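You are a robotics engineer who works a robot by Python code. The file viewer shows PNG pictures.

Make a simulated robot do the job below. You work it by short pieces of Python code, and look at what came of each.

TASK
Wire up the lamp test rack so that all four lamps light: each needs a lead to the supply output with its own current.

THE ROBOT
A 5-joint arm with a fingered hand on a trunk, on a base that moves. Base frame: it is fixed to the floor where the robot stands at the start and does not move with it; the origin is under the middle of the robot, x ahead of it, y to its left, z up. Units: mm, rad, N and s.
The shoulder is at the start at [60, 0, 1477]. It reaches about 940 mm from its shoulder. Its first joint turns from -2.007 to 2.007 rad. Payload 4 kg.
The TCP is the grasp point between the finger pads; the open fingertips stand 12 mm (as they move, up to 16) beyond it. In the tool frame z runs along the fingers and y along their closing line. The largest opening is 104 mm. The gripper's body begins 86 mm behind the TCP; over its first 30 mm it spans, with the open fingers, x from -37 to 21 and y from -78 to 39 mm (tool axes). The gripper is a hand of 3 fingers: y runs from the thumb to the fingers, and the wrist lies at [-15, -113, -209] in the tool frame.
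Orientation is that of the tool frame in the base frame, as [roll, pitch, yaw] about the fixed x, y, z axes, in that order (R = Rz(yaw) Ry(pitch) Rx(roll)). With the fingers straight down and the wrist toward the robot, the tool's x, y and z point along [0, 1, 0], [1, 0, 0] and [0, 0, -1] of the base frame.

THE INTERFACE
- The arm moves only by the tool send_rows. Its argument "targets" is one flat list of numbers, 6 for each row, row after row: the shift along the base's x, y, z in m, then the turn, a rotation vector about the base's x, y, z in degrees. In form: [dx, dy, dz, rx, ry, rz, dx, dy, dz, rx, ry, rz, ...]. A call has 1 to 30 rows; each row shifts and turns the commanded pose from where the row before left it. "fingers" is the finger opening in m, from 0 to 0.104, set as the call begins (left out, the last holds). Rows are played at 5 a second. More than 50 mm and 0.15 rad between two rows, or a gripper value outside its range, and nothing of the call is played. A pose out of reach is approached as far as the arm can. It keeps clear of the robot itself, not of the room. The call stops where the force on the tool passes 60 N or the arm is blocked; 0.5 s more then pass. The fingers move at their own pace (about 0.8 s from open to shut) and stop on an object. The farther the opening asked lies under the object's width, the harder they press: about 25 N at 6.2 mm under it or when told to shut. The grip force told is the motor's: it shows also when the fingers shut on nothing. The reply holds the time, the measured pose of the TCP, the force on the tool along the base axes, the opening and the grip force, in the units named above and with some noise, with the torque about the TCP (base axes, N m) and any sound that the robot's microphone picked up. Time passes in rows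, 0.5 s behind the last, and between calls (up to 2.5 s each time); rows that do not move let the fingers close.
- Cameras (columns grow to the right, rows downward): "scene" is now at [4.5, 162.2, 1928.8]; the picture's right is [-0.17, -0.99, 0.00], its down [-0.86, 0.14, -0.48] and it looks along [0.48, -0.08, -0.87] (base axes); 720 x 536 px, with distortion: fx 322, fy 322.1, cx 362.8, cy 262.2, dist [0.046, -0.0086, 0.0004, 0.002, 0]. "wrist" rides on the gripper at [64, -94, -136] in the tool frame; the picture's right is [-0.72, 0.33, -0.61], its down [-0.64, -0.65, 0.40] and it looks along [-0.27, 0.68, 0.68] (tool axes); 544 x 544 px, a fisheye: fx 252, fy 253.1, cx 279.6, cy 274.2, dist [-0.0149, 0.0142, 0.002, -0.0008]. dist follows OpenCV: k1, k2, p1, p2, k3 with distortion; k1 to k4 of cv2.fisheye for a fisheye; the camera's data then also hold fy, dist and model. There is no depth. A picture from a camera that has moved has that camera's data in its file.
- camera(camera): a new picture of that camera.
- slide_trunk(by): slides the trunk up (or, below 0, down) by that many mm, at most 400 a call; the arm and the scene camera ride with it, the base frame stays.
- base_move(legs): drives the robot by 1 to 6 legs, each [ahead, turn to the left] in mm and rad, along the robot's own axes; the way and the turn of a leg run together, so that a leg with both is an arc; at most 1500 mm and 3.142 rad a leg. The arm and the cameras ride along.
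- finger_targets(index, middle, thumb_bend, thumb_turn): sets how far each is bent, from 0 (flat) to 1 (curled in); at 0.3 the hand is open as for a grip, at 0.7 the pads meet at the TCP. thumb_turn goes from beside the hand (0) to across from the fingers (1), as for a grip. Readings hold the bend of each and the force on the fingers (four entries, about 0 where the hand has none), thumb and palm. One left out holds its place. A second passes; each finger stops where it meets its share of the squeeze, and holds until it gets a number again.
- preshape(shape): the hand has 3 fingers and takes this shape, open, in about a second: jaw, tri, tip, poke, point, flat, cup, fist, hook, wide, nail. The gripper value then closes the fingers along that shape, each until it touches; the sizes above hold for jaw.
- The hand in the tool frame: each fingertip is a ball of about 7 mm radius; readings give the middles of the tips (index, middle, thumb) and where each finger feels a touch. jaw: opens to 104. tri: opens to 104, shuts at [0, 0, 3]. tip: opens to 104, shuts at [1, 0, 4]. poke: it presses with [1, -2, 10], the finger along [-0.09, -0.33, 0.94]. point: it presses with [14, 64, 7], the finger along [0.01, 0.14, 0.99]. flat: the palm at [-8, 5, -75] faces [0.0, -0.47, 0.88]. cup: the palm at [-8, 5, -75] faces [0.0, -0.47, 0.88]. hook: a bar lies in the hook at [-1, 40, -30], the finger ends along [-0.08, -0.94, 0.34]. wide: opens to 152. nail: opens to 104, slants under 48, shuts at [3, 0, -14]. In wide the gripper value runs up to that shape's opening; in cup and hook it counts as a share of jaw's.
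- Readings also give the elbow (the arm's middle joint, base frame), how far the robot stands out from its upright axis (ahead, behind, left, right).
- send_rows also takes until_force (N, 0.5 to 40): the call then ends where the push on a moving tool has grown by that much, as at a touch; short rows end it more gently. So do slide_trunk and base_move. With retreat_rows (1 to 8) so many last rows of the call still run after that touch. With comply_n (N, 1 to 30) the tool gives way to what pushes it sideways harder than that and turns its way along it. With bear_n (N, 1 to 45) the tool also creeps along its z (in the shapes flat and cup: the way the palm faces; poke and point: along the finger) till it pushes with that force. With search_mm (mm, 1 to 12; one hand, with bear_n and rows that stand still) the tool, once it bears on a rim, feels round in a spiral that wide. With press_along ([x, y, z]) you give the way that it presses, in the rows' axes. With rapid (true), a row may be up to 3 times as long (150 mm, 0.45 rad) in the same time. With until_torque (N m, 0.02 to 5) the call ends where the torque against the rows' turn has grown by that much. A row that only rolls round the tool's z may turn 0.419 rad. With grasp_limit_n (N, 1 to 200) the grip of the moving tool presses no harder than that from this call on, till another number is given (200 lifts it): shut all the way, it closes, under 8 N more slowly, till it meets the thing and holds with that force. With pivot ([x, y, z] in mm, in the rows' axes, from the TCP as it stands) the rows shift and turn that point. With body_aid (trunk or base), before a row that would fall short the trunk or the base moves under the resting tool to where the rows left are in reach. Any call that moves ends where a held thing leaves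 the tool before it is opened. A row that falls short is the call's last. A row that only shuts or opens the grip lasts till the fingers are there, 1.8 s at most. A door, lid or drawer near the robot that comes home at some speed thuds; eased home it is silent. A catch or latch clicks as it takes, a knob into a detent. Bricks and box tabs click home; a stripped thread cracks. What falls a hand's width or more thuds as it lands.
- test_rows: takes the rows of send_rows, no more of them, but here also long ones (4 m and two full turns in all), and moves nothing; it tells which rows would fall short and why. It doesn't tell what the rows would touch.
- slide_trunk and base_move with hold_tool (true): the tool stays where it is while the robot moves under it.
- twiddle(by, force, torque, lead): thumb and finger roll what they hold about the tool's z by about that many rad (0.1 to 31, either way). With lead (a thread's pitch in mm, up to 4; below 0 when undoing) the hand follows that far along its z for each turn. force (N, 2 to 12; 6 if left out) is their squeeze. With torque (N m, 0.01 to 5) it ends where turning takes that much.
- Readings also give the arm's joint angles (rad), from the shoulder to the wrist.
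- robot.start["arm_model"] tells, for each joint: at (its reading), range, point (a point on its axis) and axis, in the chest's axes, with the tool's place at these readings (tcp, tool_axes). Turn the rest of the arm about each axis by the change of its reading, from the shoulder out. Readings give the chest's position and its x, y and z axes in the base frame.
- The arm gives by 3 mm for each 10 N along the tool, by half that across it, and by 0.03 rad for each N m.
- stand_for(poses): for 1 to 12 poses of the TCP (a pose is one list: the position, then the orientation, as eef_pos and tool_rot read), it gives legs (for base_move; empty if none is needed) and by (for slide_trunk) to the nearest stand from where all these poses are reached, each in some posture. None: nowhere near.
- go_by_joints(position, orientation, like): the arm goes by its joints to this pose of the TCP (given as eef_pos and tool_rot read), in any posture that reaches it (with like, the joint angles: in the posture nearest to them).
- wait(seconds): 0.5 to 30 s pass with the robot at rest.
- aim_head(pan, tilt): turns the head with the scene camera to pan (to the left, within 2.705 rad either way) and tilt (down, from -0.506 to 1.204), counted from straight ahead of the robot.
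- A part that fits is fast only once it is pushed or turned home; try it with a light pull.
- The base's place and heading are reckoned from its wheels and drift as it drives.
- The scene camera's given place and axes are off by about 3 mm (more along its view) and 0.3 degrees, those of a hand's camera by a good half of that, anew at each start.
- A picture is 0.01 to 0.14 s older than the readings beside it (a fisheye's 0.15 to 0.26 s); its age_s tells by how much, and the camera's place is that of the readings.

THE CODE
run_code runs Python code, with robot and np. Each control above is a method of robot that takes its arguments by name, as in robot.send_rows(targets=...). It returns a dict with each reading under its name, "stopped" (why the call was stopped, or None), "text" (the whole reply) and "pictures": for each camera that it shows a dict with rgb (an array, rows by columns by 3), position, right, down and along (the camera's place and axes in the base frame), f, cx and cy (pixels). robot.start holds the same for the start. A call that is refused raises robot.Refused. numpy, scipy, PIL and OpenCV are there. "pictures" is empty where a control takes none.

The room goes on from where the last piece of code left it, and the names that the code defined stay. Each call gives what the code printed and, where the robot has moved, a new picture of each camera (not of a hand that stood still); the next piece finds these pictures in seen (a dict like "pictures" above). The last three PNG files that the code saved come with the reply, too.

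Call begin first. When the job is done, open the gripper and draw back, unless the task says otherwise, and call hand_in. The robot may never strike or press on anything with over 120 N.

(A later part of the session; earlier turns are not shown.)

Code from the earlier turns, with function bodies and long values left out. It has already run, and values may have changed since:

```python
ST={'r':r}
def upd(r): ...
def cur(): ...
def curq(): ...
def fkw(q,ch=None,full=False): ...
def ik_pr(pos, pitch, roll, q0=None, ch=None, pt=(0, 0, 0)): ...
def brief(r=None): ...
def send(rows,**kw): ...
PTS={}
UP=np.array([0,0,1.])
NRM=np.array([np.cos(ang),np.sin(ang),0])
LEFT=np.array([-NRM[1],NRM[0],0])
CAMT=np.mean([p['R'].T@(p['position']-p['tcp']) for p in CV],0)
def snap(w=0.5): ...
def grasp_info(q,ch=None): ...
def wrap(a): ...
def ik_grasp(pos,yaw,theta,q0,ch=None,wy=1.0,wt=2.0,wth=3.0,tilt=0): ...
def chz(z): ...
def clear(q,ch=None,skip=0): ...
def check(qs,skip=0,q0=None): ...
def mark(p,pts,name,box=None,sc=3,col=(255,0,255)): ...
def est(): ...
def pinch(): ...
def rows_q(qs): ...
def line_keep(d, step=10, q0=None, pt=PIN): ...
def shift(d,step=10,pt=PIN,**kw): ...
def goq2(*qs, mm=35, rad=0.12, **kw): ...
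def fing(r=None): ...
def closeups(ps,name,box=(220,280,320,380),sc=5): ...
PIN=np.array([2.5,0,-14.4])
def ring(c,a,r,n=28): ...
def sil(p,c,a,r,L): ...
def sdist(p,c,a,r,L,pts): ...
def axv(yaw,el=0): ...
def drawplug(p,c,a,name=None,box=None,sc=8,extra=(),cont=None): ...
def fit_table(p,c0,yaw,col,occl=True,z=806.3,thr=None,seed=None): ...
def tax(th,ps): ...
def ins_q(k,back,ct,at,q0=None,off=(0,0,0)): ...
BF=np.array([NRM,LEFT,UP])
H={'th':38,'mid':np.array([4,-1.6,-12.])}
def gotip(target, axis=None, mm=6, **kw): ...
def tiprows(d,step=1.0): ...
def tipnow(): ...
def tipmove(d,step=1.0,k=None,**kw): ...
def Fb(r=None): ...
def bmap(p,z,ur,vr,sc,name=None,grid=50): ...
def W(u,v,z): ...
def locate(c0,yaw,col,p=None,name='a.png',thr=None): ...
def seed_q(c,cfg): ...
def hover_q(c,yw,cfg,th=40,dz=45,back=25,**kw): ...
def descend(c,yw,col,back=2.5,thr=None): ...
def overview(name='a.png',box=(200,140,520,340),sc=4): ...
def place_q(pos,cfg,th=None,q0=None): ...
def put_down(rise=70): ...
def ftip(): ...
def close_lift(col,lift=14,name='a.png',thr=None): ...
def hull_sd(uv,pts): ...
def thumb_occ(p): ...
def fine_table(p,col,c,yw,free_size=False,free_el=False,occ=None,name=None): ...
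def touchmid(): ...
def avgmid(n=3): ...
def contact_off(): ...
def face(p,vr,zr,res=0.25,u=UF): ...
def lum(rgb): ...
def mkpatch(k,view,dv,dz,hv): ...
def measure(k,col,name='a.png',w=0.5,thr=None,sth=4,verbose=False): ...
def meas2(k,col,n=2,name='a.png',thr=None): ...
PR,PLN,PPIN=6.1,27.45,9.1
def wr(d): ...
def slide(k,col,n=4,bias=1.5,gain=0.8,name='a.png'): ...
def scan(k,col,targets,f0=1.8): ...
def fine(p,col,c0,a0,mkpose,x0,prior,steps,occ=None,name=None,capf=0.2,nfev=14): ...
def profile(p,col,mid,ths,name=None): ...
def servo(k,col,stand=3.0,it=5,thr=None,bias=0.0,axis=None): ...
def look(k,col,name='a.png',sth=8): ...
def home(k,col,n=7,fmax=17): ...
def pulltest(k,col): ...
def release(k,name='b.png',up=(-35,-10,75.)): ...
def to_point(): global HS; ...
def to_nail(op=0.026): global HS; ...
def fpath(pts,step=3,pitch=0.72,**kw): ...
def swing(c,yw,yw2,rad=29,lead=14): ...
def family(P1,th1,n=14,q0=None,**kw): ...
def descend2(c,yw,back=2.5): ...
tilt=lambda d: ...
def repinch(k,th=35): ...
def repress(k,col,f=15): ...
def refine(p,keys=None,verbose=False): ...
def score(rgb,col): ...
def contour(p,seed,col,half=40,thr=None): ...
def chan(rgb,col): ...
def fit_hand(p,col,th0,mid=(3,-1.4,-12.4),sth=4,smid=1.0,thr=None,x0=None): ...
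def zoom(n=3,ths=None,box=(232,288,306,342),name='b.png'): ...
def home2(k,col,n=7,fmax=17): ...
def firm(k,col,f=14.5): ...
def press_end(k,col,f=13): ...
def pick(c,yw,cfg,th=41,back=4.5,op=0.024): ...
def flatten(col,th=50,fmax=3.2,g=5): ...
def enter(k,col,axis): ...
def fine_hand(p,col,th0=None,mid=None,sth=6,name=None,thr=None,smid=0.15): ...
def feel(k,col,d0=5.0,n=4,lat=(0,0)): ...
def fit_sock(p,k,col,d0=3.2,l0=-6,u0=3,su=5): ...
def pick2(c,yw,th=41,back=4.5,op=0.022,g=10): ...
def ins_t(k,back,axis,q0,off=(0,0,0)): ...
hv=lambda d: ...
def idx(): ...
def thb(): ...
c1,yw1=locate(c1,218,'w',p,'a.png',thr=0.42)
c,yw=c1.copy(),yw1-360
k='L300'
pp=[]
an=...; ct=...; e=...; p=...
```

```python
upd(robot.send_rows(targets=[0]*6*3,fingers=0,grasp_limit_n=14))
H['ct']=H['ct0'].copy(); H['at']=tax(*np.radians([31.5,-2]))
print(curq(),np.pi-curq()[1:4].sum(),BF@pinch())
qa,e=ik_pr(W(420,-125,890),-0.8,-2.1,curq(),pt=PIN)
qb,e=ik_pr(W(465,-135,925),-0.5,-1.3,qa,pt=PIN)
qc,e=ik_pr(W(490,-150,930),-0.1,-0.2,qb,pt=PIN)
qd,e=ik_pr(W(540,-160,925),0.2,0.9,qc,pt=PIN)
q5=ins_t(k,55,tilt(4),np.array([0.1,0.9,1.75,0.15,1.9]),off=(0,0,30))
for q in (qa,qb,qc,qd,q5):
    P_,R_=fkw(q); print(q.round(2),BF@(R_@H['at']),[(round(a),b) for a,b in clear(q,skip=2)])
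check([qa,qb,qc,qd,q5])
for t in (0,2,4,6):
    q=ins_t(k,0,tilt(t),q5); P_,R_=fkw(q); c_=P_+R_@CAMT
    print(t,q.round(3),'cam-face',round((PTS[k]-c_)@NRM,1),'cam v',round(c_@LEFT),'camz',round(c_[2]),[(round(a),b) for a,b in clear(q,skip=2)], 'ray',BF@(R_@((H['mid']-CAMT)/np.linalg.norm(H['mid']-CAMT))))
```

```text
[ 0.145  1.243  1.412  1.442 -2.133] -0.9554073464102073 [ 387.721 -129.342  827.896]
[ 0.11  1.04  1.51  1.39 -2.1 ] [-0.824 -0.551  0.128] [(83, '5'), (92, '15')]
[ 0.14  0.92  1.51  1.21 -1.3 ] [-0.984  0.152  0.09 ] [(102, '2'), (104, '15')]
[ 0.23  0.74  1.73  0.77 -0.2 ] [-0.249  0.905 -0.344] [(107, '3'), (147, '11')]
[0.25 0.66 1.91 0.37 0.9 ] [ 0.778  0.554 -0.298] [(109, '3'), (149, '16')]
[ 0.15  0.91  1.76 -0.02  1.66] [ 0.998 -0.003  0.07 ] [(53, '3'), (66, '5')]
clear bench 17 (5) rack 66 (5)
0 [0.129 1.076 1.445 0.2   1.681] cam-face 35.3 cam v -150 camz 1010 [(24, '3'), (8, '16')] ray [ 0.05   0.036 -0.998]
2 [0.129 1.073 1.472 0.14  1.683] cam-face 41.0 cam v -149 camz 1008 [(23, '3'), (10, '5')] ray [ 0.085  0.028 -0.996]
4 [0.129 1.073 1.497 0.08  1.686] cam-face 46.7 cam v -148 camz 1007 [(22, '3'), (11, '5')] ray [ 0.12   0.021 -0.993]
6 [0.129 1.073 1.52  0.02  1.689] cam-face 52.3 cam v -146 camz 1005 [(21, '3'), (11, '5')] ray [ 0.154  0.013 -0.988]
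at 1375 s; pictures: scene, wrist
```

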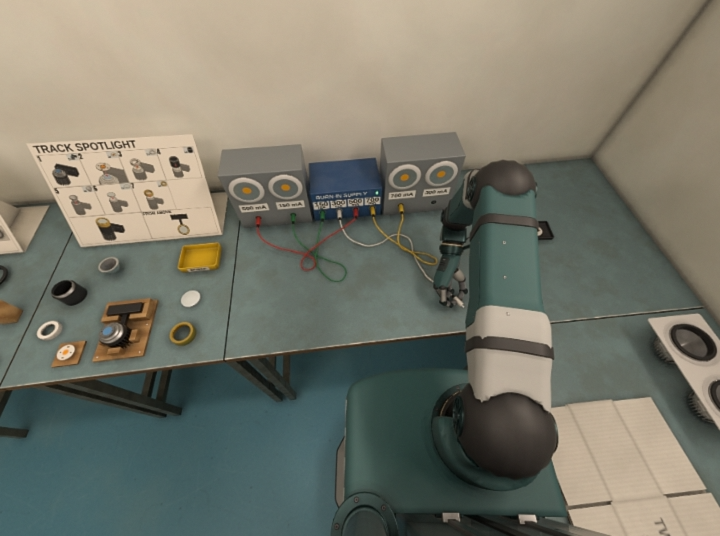

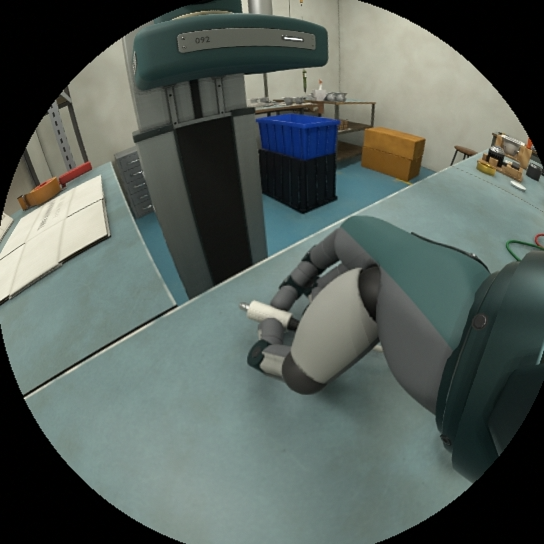

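```python
pp=[]
for q in (qa,qb,qc):
    r=goq2(q,mm=14,rad=0.07); brief(); fing(); pp.append(snap(0.5))
    if r['stopped'] or r['opening']<4: break
closeups(pp,'b.png',box=(220,270,320,350),sc=4); overview('a.png',box=(300,160,540,340),sc=4)
```

```text
t 1376.3 pos [427.0, -79.3, 878.0] q [ 0.112  1.04   1.513  1.389 -2.093] F [-0.4, 0.5, 0.0] open 6.4 grip 6.1  
  tips [3.2, 8.6, -14.1] [2.5, -14.4, -14.8] touch [[2.7, 4.6, -13.4], None, [1.4, -8.5, -13.6]] ff [6.6, 0.0, 0.0, 0.0, 6.6, 0.0] open 6.4 grip 6.1
t 1379.7 pos [469.7, -85.3, 915.8] q [ 0.134  0.92   1.51   1.215 -1.306] F [-0.1, -0.5, -0.1] open 6.4 grip 6.2  
  tips [3.2, 8.6, -14.1] [2.5, -14.4, -14.8] touch [[2.9, 4.2, -11.8], None, [1.4, -7.7, -14.0]] ff [6.5, 0.0, 0.0, 0.0, 6.3, 0.1] open 6.4 grip 6.2
t 1384.6 pos [496.0, -94.8, 919.5] q [ 0.23   0.74   1.733  0.766 -0.201] F [0.7, 0.2, 0.2] open 6.4 grip 6.7  
  tips [3.2, 8.6, -14.1] [3.3, -13.7, -14.7] touch [[2.0, 3.5, -12.0], None, [2.1, -8.0, -12.9]] ff [5.5, 0.0, 0.0, 0.0, 5.2, 0.0] open 6.4 grip 6.7
at 1386 s; pictures: scene, wrist, b.png, a.png
```

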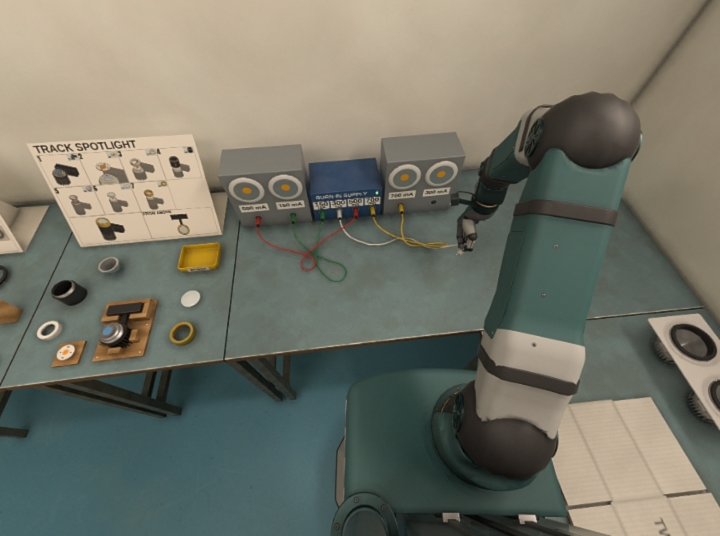

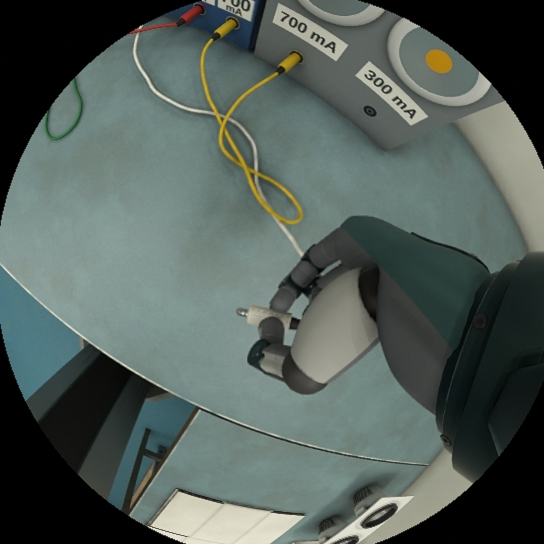

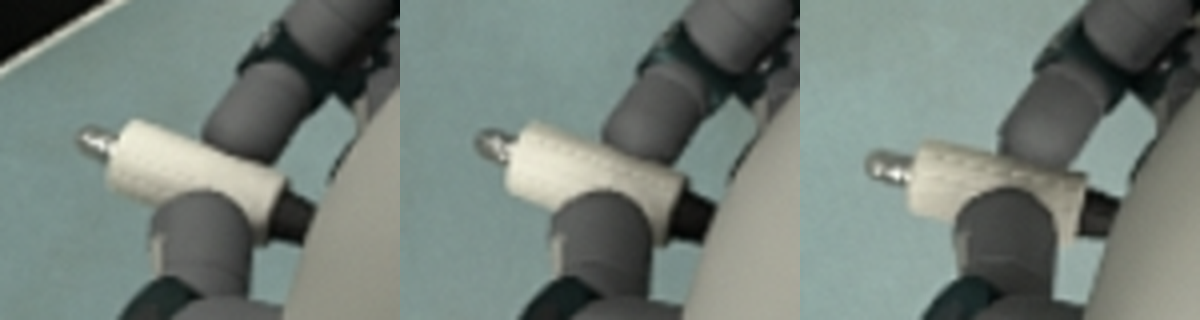

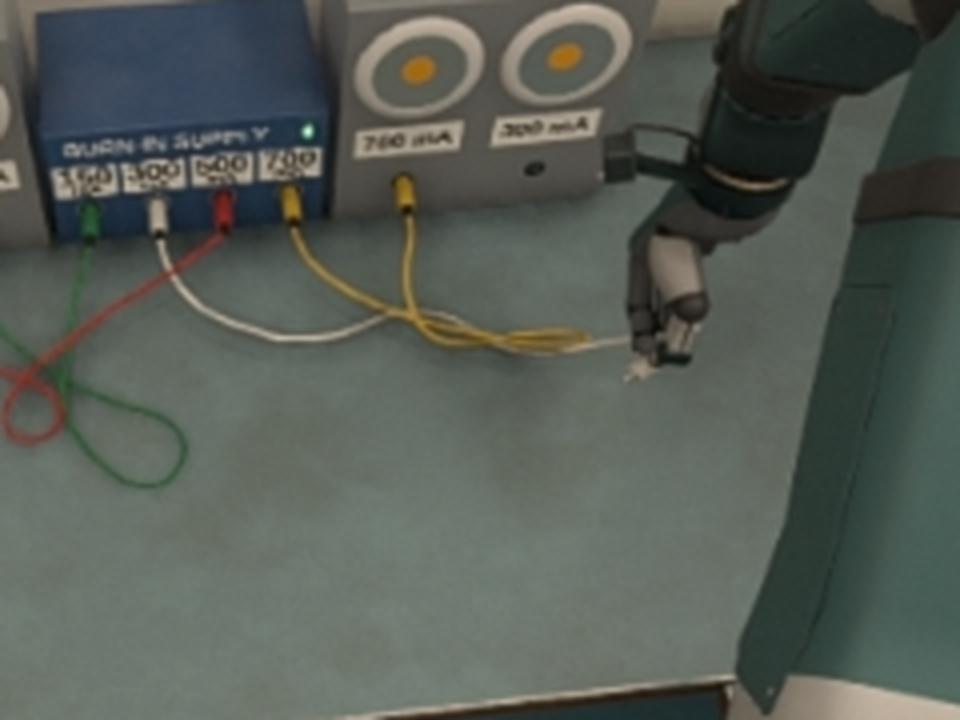

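```python
print(avgmid(4)); p=snap(0); H['sthc']=8; H['th']=31; H['an0']=np.array([31.,-12]); H['ct0']=H['mid']+tax(np.radians(31),np.radians(-12))*3.5
ct,at,an,e=fine_hand(p,'c',name='a.png',sth=8); print(ct,an,e); print(ST['r']['bend'],ST['r']['fingertips'],ST['r'].get('touch'))
closeups([p],'b.png',box=(220,270,320,350),sc=8)
o=profile(p,'c',H['mid'],range(10,50,4))
```

```text
[  1.487  -2.    -11.838]
[ 4.243 -3.626 -9.079] [34.156 -7.657] 57.132586844945216
[0.75, 1.0, 0.5, 1.0] [[3.2, 8.6, -14.1], [-8.7, -2.7, -59.1], [3.3, -13.7, -14.7]] [[1.0, 4.0, -10.0], None, [1.7, -8.0, -12.7]]
 th 10 psi -22.4 scale 1.066 cost 496.4
 th 14 psi -20.9 scale 1.056 cost 395.6
 th 18 psi -17.6 scale 1.038 cost 267.4
 th 22 psi -15.5 scale 1.026 cost 158.8
 th 26 psi -13.3 scale 1.021 cost 88.8
 th 30 psi -10.8 scale 1.016 cost 67.1
 th 34 psi -8.1 scale 1.018 cost 57.1
 th 38 psi -7.0 scale 1.038 cost 71.3
 th 42 psi -6.5 scale 1.047 cost 131.5
 th 46 psi -0.4 scale 1.056 cost 205.8
at 1388 s; pictures: scene, wrist, a.png, b.png
```

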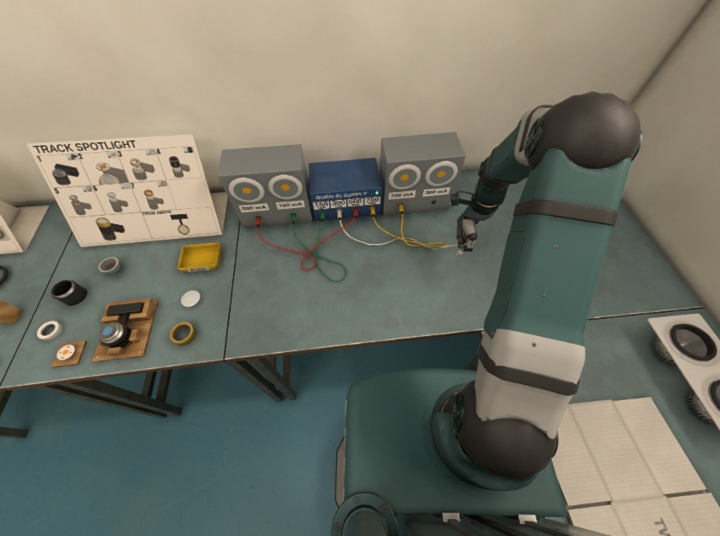

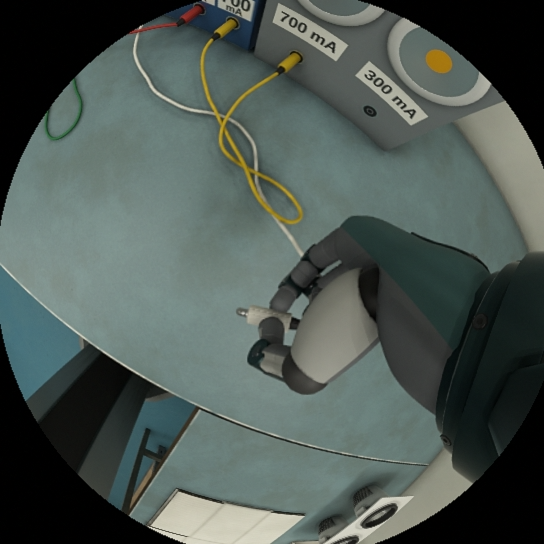

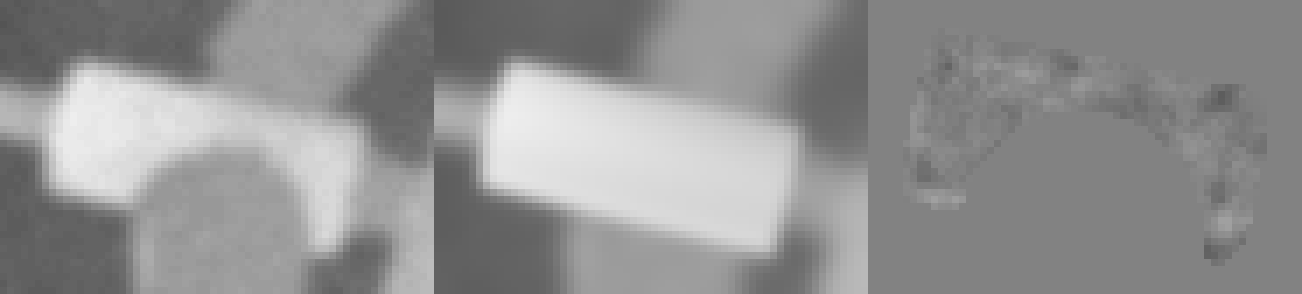

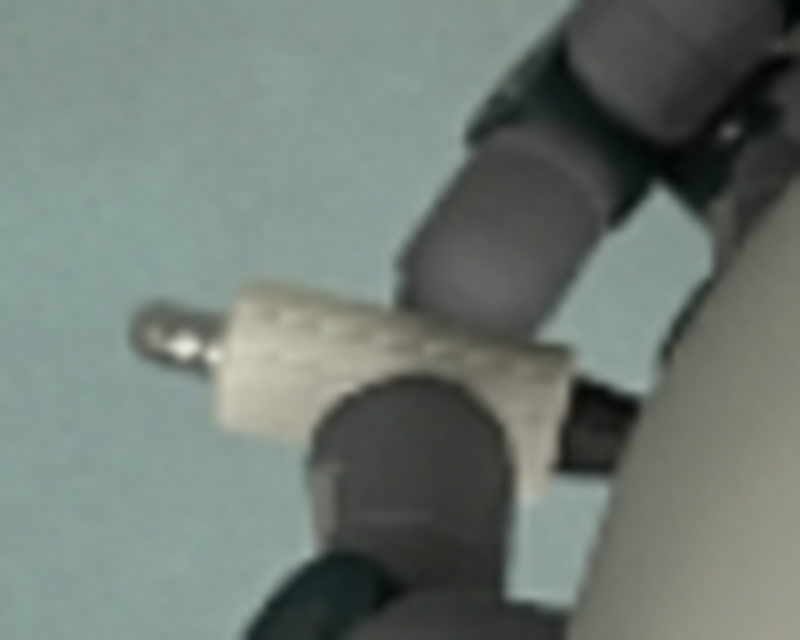

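```python
Pp=W(625,-185,826)
qP,e=ik_grasp(Pp,0,36,np.array([0.2,1.1,1.5,-0.3,0.9]),wy=0,wt=6); print(qP,e,grasp_info(qP),np.pi-qP[1:4].sum())
qd,e=ik_pr(W(545,-150,885),0.25,0.35,curq(),pt=PIN)
qe,e=ik_pr(W(595,-170,850),np.pi-qP[1:4].sum()-0.15,qP[4]-0.05,qd,pt=PIN)
for q in (qd,qe,qP): print(q.round(2),[(round(a),b) for a,b in clear(q,skip=2)])
m=check([qd,qe,qP])
if m>10 and qP[4]>0:
    pp=[]
    for q in (qd,qe,qP):
        r=goq2(q,mm=16,rad=0.08,fingers=0,grasp_limit_n=9); brief(); fing(); pp.append(snap(0))
        if r['stopped'] or r['opening']<3: break
    closeups(pp,'b.png',box=(220,270,320,350),sc=4); overview('a.png',box=(300,160,540,340),sc=4)
```

```text
[ 0.239  1.059  1.876 -0.662  0.879] 5.859496934159566e-12 {'yaw': np.float64(38.38132942824783), 'theta': np.float64(35.999999999999986), 'ytilt': np.float64(4.282362669803003e-15)} 0.8684939305442789
[0.22 0.77 1.86 0.26 0.35] [(73, '3'), (132, '11')]
[ 0.23  0.92  1.98 -0.47  0.83] [(42, '5'), (113, '3')]
[ 0.24  1.06  1.88 -0.66  0.88] [(14, '5'), (86, '3')]
clear bench 14 (5) rack 86 (3)
t 1390.6 pos [552.5, -81.7, 872.0] q [0.216 0.764 1.866 0.262 0.358] F [-0.5, 0.2, 0.5] open 6.2 grip 4.0  
  tips [3.3, 9.2, -14.7] [3.3, -13.7, -14.7] touch [[1.4, 4.2, -10.2], None, [1.7, -7.9, -12.8]] ff [4.4, 0.0, 0.1, 0.0, 4.1, 0.1] open 6.2 grip 4.0
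t 1392.8 pos [614.1, -93.2, 835.8] q [ 0.232  0.918  1.972 -0.464  0.827] F [0.0, -1.0, 0.4] open 6.2 grip 4.4  
  tips [3.3, 9.2, -14.7] [3.3, -13.7, -14.7] touch [[1.2, 3.6, -10.3], None, [2.2, -8.1, -13.0]] ff [4.3, 0.0, 0.0, 0.0, 3.9, 0.0] open 6.2 grip 4.4
t 1393.8 pos [648.8, -104.7, 815.3] q [ 0.239  1.054  1.881 -0.668  0.878] F [-0.1, 0.0, -0.1] open 6.2 grip 3.8  
  tips [3.3, 9.2, -14.7] [3.3, -13.7, -14.7] touch [[1.2, 4.0, -9.8], None, [1.5, -8.4, -12.6]] ff [4.4, 0.0, 0.1, 0.1, 3.9, 0.0] open 6.2 grip 3.8
at 1394 s; pictures: scene, wrist, b.png, a.png
```

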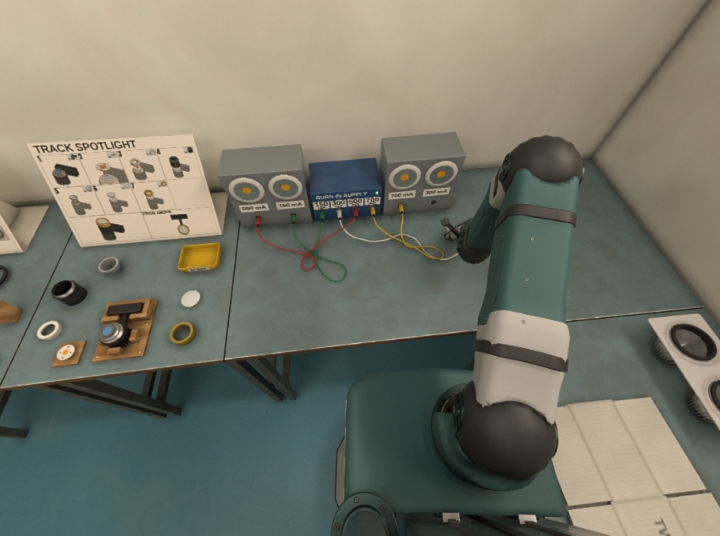

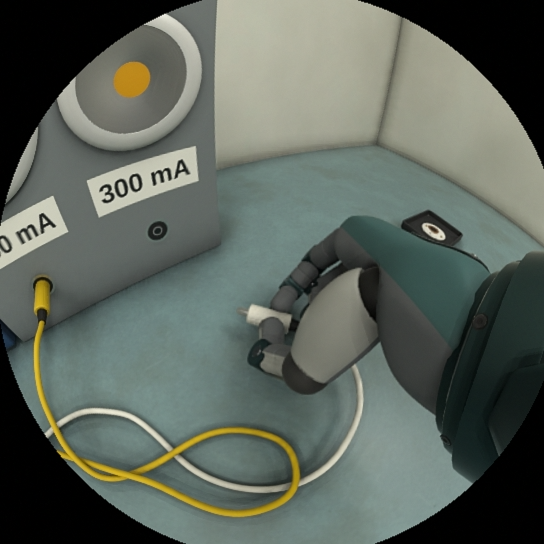

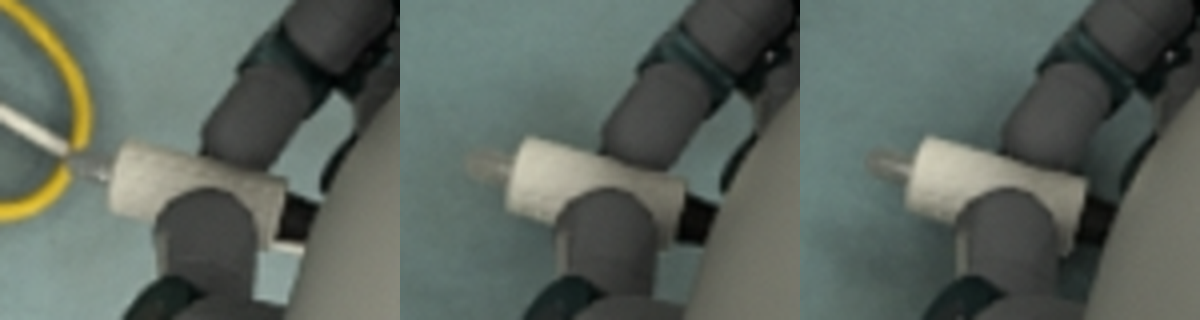

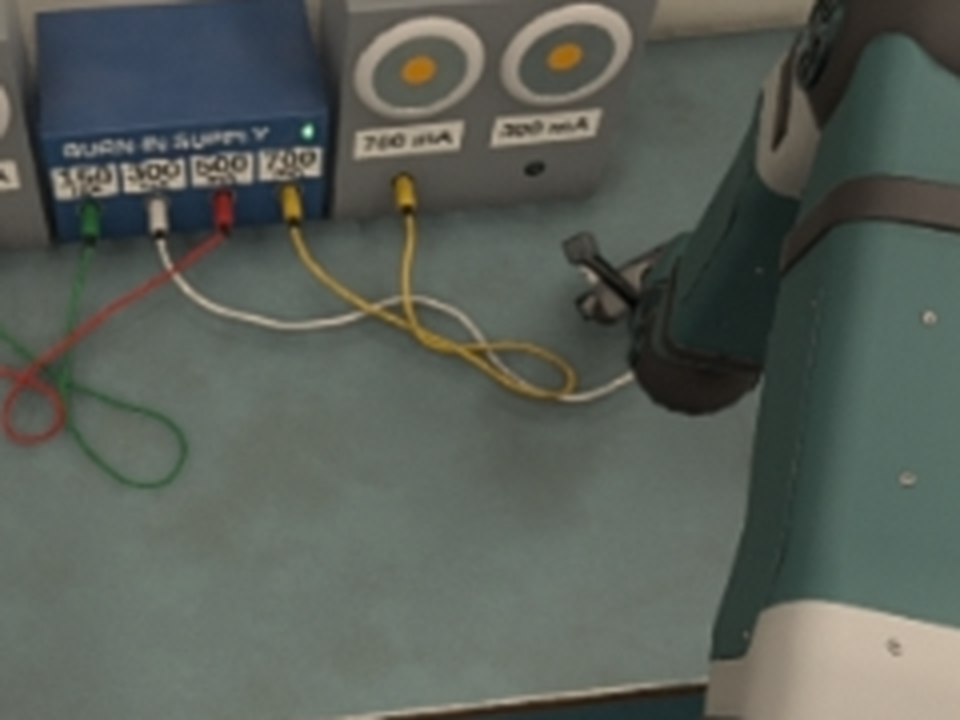

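```python
P=pinch(); P[2]=817; r=family(P,41,4,until_force=3); print(pinch(),grasp_info(curq()))
r=shift([0,0,-12],1.5,until_force=2.0); brief(); fing(); print(pinch())
r=upd(robot.send_rows(targets=[0]*6*3,bear_n=2,press_along=[0,0,-1])); fing(); print(pinch()); pa=snap(0)
r=upd(robot.send_rows(targets=[0]*6*3,fingers=0.016)); fing()
r=upd(robot.send_rows(targets=[0]*6*3,fingers=0.024)); fing(); pb=snap()
r=shift([0,0,14],3); g=grasp_info(curq()); cguess=pinch()+hv(g['yaw'])*3.5; cguess[2]=806.3
r=shift(-hv(g['yaw'])*26+hv(g['yaw']+90)*5+UP*6,6); pc=snap()
c1,yw1=locate(cguess,g['yaw']+4,'w',pc,'a.png',thr=0.42); print(g)
closeups([pa,pb,pc],'b.png',box=(200,260,320,360),sc=4)
```

```text
[ 642.619 -110.117  815.662] {'yaw': np.float64(35.160968793020174), 'theta': np.float64(40.89749033825418), 'ytilt': np.float64(-0.0971653500395892)}
t 1396.8 pos [648.6, -105.7, 798.2] q [ 0.239  1.126  1.861 -0.764  0.965] F [-0.2, 0.0, 1.6] open 6.3 grip 5.9 STOP: stopped in row 6: the force on the tool changed by as much as was asked; the commanded pose now lies on the row's line, as far along as the tool got
  tips [4.2, 9.0, -13.6] [3.3, -13.7, -14.7] touch [[1.4, 4.0, -10.2], None, [1.8, -7.8, -12.2]] ff [5.9, 0.0, 0.1, 0.0, 5.7, 0.1] open 6.3 grip 5.9
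[ 642.158 -109.581  810.497]
  tips [4.6, 8.7, -14.3] [2.9, -13.6, -15.3] touch [[2.0, 4.2, -10.1], None, [1.5, -7.6, -11.4]] ff [5.1, 0.0, 0.0, 0.0, 5.7, 0.0] open 6.1 grip 7.9
[ 643.033 -109.749  810.616]
  tips [3.4, 14.7, -13.8] [3.0, -15.9, -15.0] touch [None, [-13.7, 0.9, -24.2], None] ff [0.2, 1.2, 0.0, 0.0, 0.0, 0.0] open 16.6 grip 0.0
  tips [1.2, 19.2, -14.4] [3.0, -20.1, -14.8] touch [None, [-11.6, 2.8, -24.4], None] ff [0.0, 1.1, 0.0, 0.1, 0.0, 0.1] open 24.7 grip 0.0
plug [ 656.034 -112.647  806.3  ] bench [ 637.907 -190.117  806.3  ] yaw 24.7
{'yaw': np.float64(35.27556289017549), 'theta': np.float64(40.89887496038425), 'ytilt': np.float64(-0.08918168214300502)}
at 1405 s; pictures: scene, wrist, a.png, b.png
```

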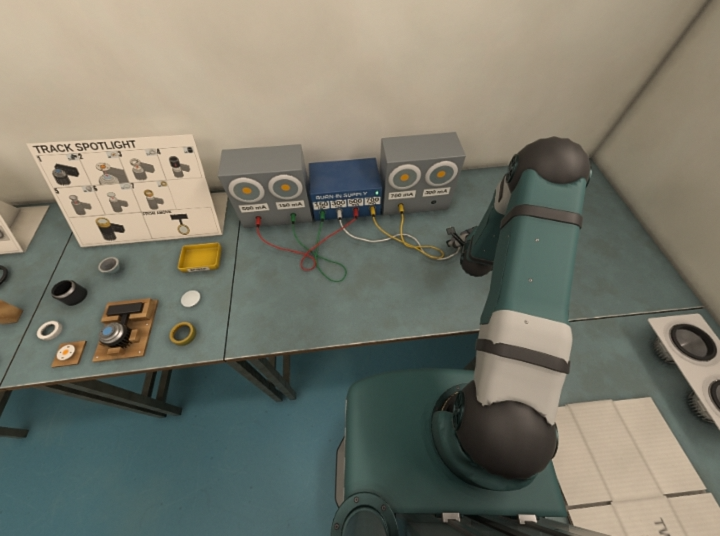

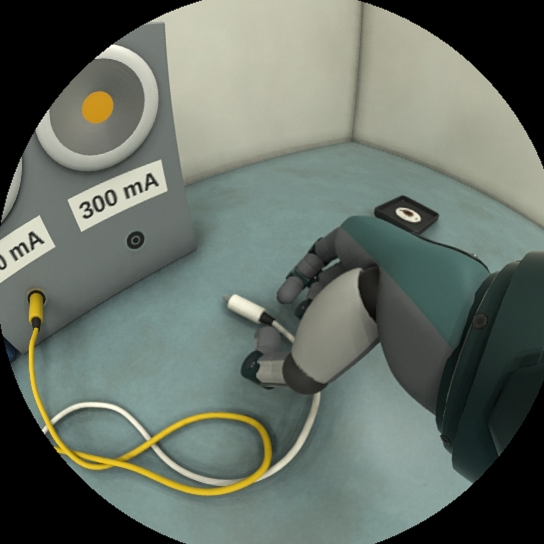

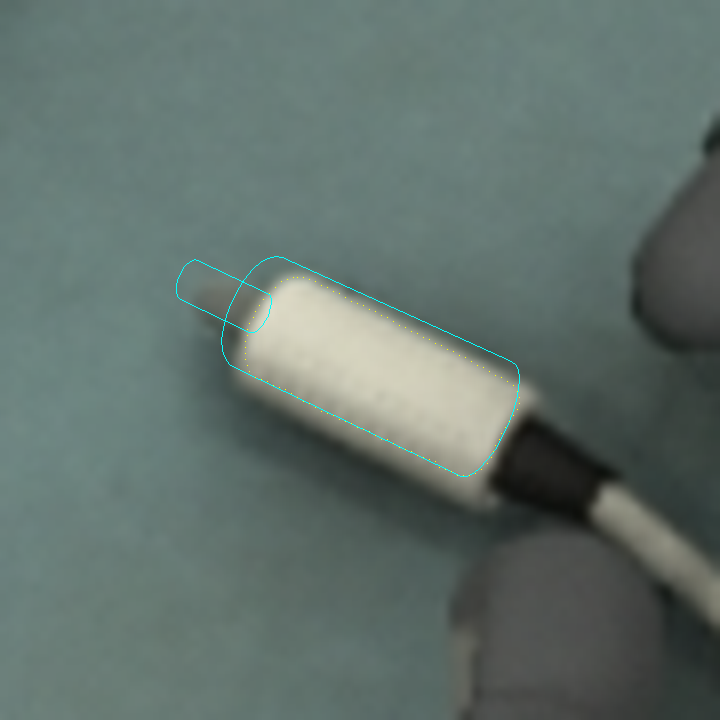

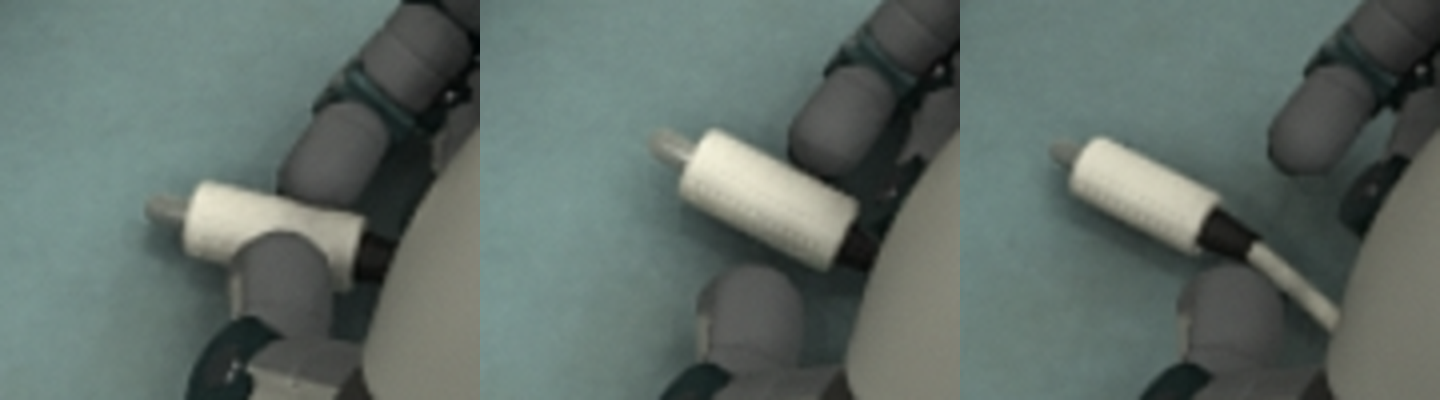

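```python
def fine_table(p,c,yw,name='a.png',n=2):
    for i in range(n):
        mk=lambda x:(np.r_[x[0],x[1],806.3],axv(x[2]),PR*x[3],PLN*x[3])
        x0=np.r_[c[:2],np.radians(yw),1.0]; c0,a0,_,_=mk(x0)
        x,e=fine(p,'c',c0,a0,mk,x0,lambda x:np.r_[(x[3]-1)/0.03],[.25,.25,.02,.008],thumb_occ(p))
        c=np.r_[x[:2],806.3]; yw=np.degrees(x[2])
    print('fine table',c.round(1),BF@c,round(yw,1),'scale',round(x[3],3),'cost',round(e))
    if name: drawplug(p,c,axv(np.radians(yw)),name)
    return c,yw
c2,yw2=locate(c1,yw1,'w',pc,None,thr=0.3)
c,yw=fine_table(pc,c1-hv(yw1)*2+hv(yw1+90)*1,yw1)
```

```text
plug [ 653.79  -112.584  806.3  ] bench [ 635.687 -189.787  806.3  ] yaw 22.0
fine table [ 649.8 -112.4  806.3] [ 631.707 -189.131  806.3  ] 22.5 scale 1.125 cost 327
at 1405 s; pictures: a.png
```

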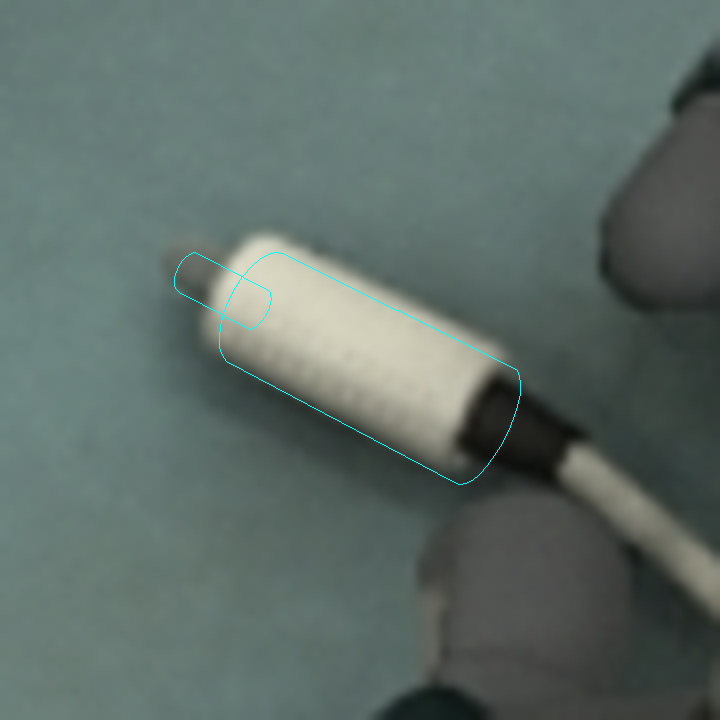

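```python
c,yw=locate(c2,yw2,'w',pc,'a.png',thr=0.3)
c3,yw3=locate(c2,yw2,'w',pc,'b.png',thr=0.22)
```

```text
plug [ 653.79  -112.584  806.3  ] bench [ 635.687 -189.787  806.3  ] yaw 22.0
plug [ 652.171 -109.88   806.3  ] bench [ 634.401 -186.909  806.3  ] yaw 48.0
at 1405 s; pictures: a.png, b.png
```

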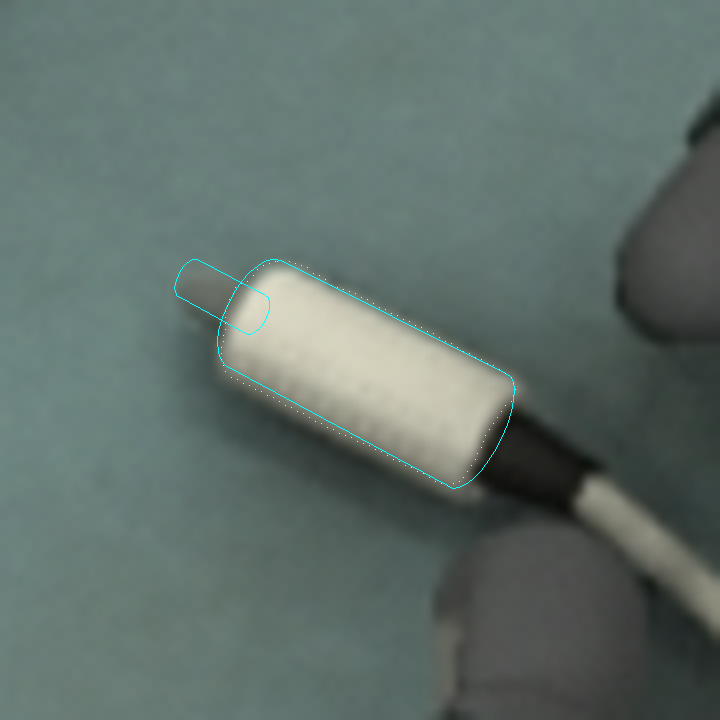

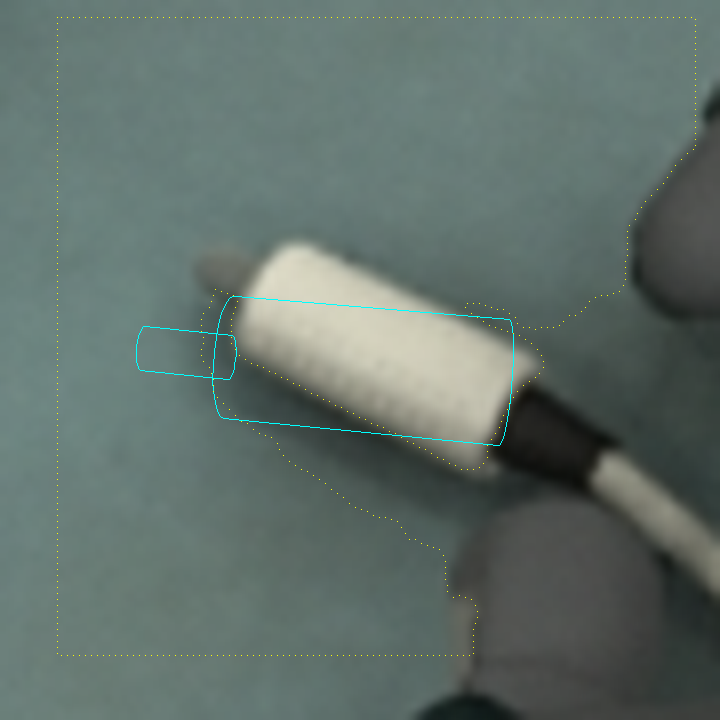

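```python
upd(robot.send_rows(targets=[0]*12,fingers=0.045)); upd(robot.finger_targets(middle=1.0))
st=c+hv(yw)*10.5+hv(yw-90)*19
d=st-idx(); d[2]=824-pinch()[2]; qq=line_keep(d,8,pt=PIN); print(grasp_info(qq[-1]),clear(qq[-1],skip=2)); send(rows_q(qq)); upd(robot.wait(seconds=0.5))
d=st-idx(); d[2]=-5; shift(d,4)
r=shift([0,0,-14],2,until_force=2.0); brief(); fing(); zt=pinch()[2]; print(pinch(),idx())
r=shift([0,0,2.5],1.2); upd(robot.wait(seconds=0.5)); pics=[snap(0)]
c,yw=locate(c,yw,'w',pics[0],'b.png',thr=0.32); print('   idx rel',(idx()-c)@hv(yw),(idx()-c)@hv(yw-90),idx()[2])
for i in range(5):
    err=grasp_info(curq())['yaw']+3-yw; print('need',round(err,1))
    if err<3: break
    push=float(np.clip(err*0.25,1.8,4))
    tg=c+hv(yw)*10.5+hv(yw-90)*(13.3-push); d=tg-idx(); d[2]=zt+1.8-pinch()[2]
    r=shift(d,1.5,until_force=3); pb=snap(); pics.append(pb)
    if r['stopped']: brief(); fing(); break
    c,yw=locate(c+hv(yw+90)*push*0.6,yw+push*2,'w',pb,'b.png',thr=0.32); print('   idx rel',(idx()-c)@hv(yw),(idx()-c)@hv(yw-90),idx()[2])
closeups(pics[-4:],'a.png',box=(220,240,340,370),sc=3)
```

```text
{'yaw': np.float64(35.84956336269833), 'theta': np.float64(41.338927024057575), 'ytilt': np.float64(-0.37165944783768107)} ((np.float64(12.810536271845763), '5'), (np.float64(74.99500465698323), '3'))
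t 1411.5 pos [659.9, -98.8, 798.7] q [ 0.223  1.129  1.827 -0.731  0.972] F [-0.2, -0.1, 0.4] open 44.7 grip 0.6 STOP: stopped in row 6: the force on the tool changed by as much as was asked; the commanded pose now lies on the row's line, as far along as the tool got
  tips [0.7, 29.1, -12.7] [0.7, -30.5, -16.0] touch [None, [-14.0, 6.8, -29.1], None] ff [0.0, 0.5, 0.0, 0.1, 0.1, 0.0] open 44.7 grip 0.6
[ 653.983 -102.717  811.695] [ 670.827 -126.919  809.098]
plug [ 650.946 -111.774  806.3  ] bench [ 632.959 -188.643  806.3  ] yaw 27.2
   idx rel 11.905997062574926 22.060311971343953 812.3102807659044
need 11.7
t 1416.3 pos [655.4, -92.5, 802.7] q [ 0.215  1.121  1.848 -0.747  0.979] F [0.16, 0.2, 1.04] open 44.7 grip 0.8  
  tips [0.7, 29.1, -12.7] [0.7, -30.5, -16.0] touch [None, [-15.7, 12.3, -28.6], None] ff [0.0, 2.3, 0.0, 0.1, 0.0, 0.1] open 44.7 grip 0.8
at 1416 s; pictures: scene, wrist, b.png, a.png
```

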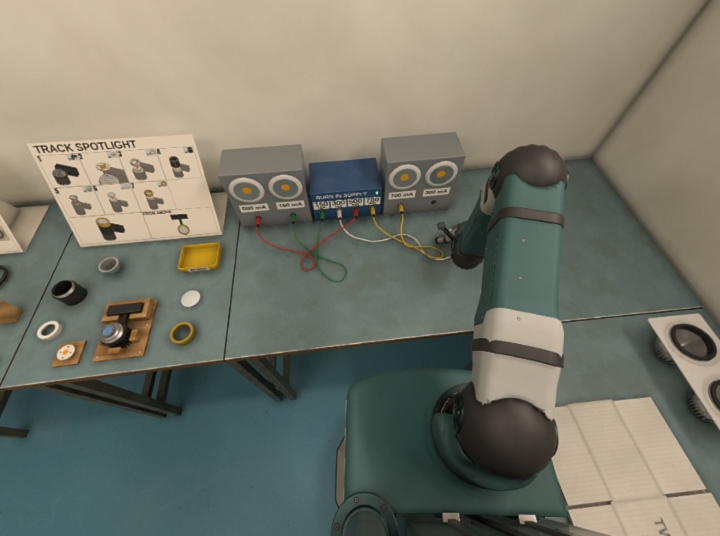

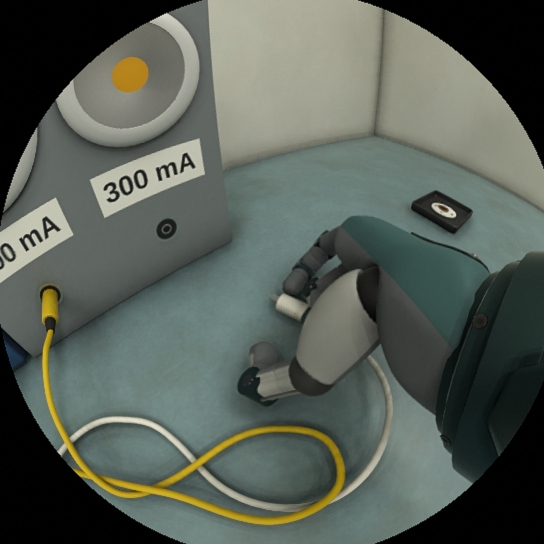

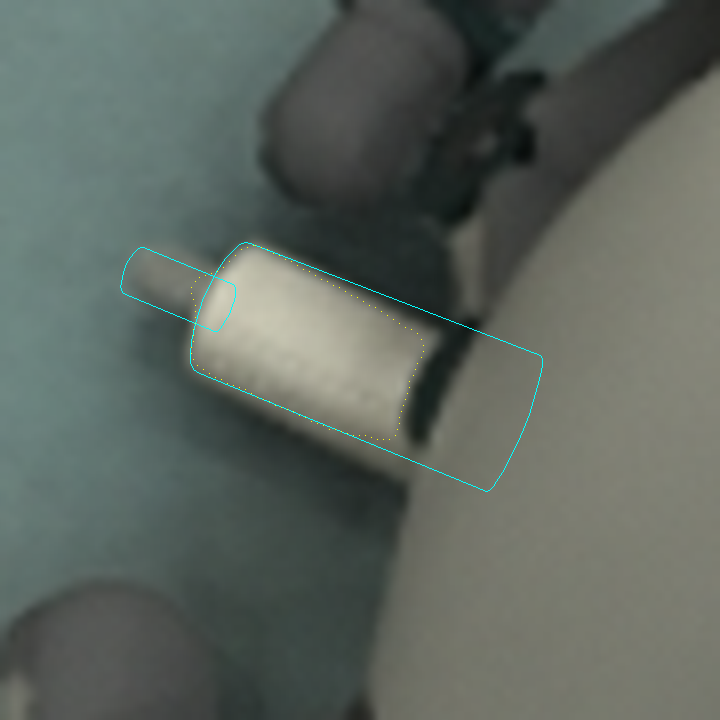

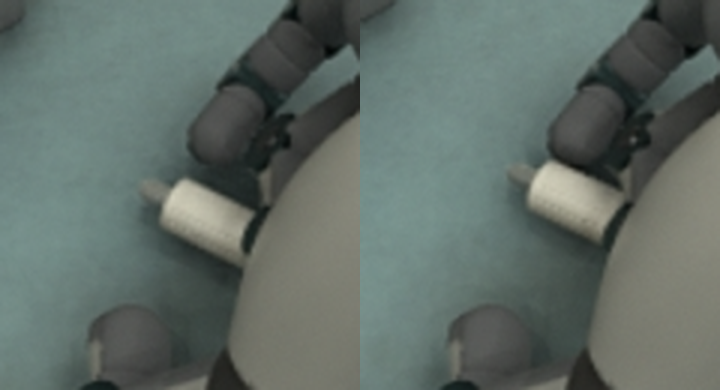

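```python
r=shift([0,0,16],3); r=shift(-hv(35)*36+hv(-55)*8+UP*2,7); pc=snap(); fing()
c,yw=locate(c,yw,'w',pc,'a.png',thr=0.31)
```

```text
tips [0.7, 29.1, -12.7] [0.7, -30.5, -16.0] touch None ff [0.1, 0.1, 0.0, 0.0, 0.0, 0.0] open 44.7 grip 0.1
plug [ 652.539 -111.336  806.3  ] bench [ 634.593 -188.399  806.3  ] yaw 21.6
at 1420 s; pictures: scene, wrist, a.png
```

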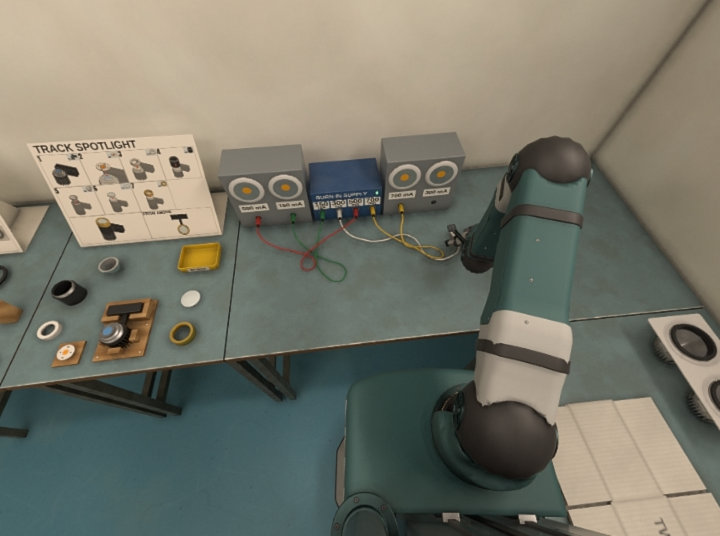

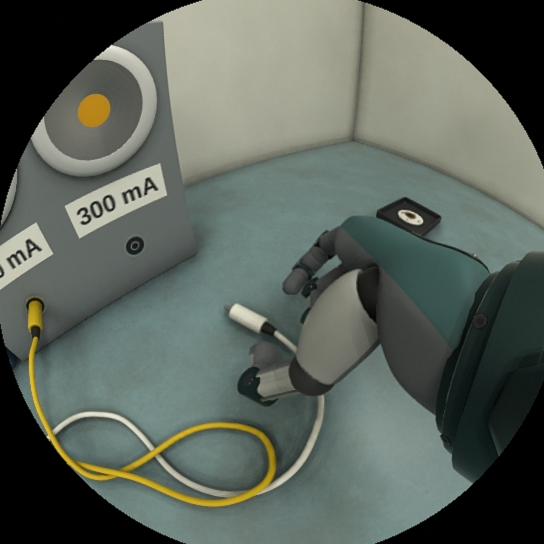

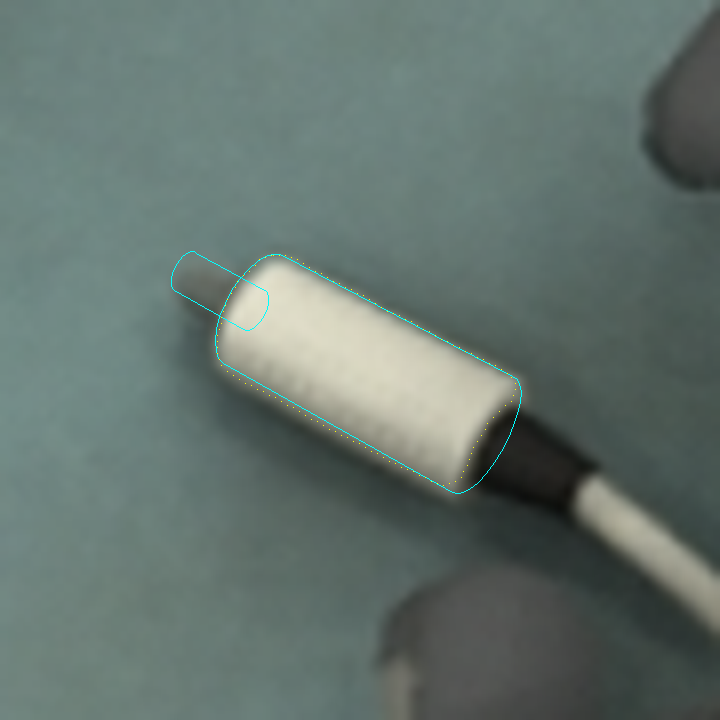

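```python
P=pinch(); P[2]=830; r=family(P,22,6); print(grasp_info(curq()),clear(curq(),skip=2))
st=c+hv(yw)*10.5+hv(yw-90)*18
d=st-idx(); d[2]=826-pinch()[2]; qq=line_keep(d,8,pt=PIN); print(grasp_info(qq[-1]),clear(qq[-1],skip=2)); send(rows_q(qq)); upd(robot.wait(seconds=0.5))
d=st-idx(); d[2]=-7; shift(d,4)
r=shift([0,0,-14],2,until_force=2.0); brief(); fing(); zt=pinch()[2]; print(pinch(),idx())
r=shift([0,0,2.0],1.0); upd(robot.wait(seconds=0.5)); pics=[snap(0)]
c_,yw_=locate(c,yw,'w',pics[0],'b.png',thr=0.32); print('   idx rel',(idx()-c)@hv(yw),(idx()-c)@hv(yw-90),idx()[2])
tg=c+hv(yw)*10.5+hv(yw-90)*(13.3-5); d=tg-idx(); d[2]=zt+1.5-pinch()[2]
r=shift(d,1.5,until_force=3); pb=snap(); pics.append(pb); brief(); fing()
c,yw=locate(c+hv(yw+90)*3,yw+10,'w',pb,'b.png',thr=0.32); print('   idx rel',(idx()-c)@hv(yw),(idx()-c)@hv(yw-90),idx()[2])
closeups(pics[-4:],'a.png',box=(220,240,340,370),sc=4)
```

```text
{'yaw': np.float64(48.58272274441562), 'theta': np.float64(22.104196257552974), 'ytilt': np.float64(0.49302164959581773)} ((np.float64(17.503870866889883), '5'), (np.float64(99.68041511346648), '3'))
{'yaw': np.float64(49.6052841879834), 'theta': np.float64(23.112011040992464), 'ytilt': np.float64(-0.0437781214904198)} ((np.float64(14.417509573132293), '5'), (np.float64(71.41523867259318), '2'))
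t 1426.1 pos [649.1, -102.6, 794.4] q [ 0.225  1.065  1.784 -0.445  0.616] F [0.4, -0.3, 0.5] open 44.7 grip 0.5 STOP: stopped in row 7: the force on the tool changed by as much as was asked; the commanded pose now lies on the row's line, as far along as the tool got
  tips [0.7, 29.1, -12.7] [1.0, -29.3, -15.2] touch [[-2.8, 24.4, -6.5], None, [-2.2, -24.9, -6.7]] ff [0.4, 0.0, 0.0, 0.0, 0.6, 0.0] open 44.7 grip 0.5
[ 646.68  -104.471  808.585] [ 668.285 -124.581  806.337]
plug [ 652.874 -111.799  806.3  ] bench [ 634.871 -188.898  806.3  ] yaw 31.5
   idx rel 10.13461986038901 18.294695497464865 807.1075360057865
t 1429.6 pos [645.4, -93.4, 794.6] q [ 0.213  1.058  1.803 -0.459  0.627] F [-0.2, -0.01, -0.07] open 44.8 grip 0.1  
  tips [0.7, 29.1, -12.7] [1.4, -31.3, -14.6] touch None ff [0.0, 0.0, 0.0, 0.1, 0.0, 0.1] open 44.8 grip 0.1
plug [ 650.463 -108.88   806.3  ] bench [ 632.825 -185.712  806.3  ] yaw 42.9
   idx rel 5.973702768323351 15.062784222080351 806.8709229371779
at 1430 s; pictures: scene, wrist, b.png, a.png
```

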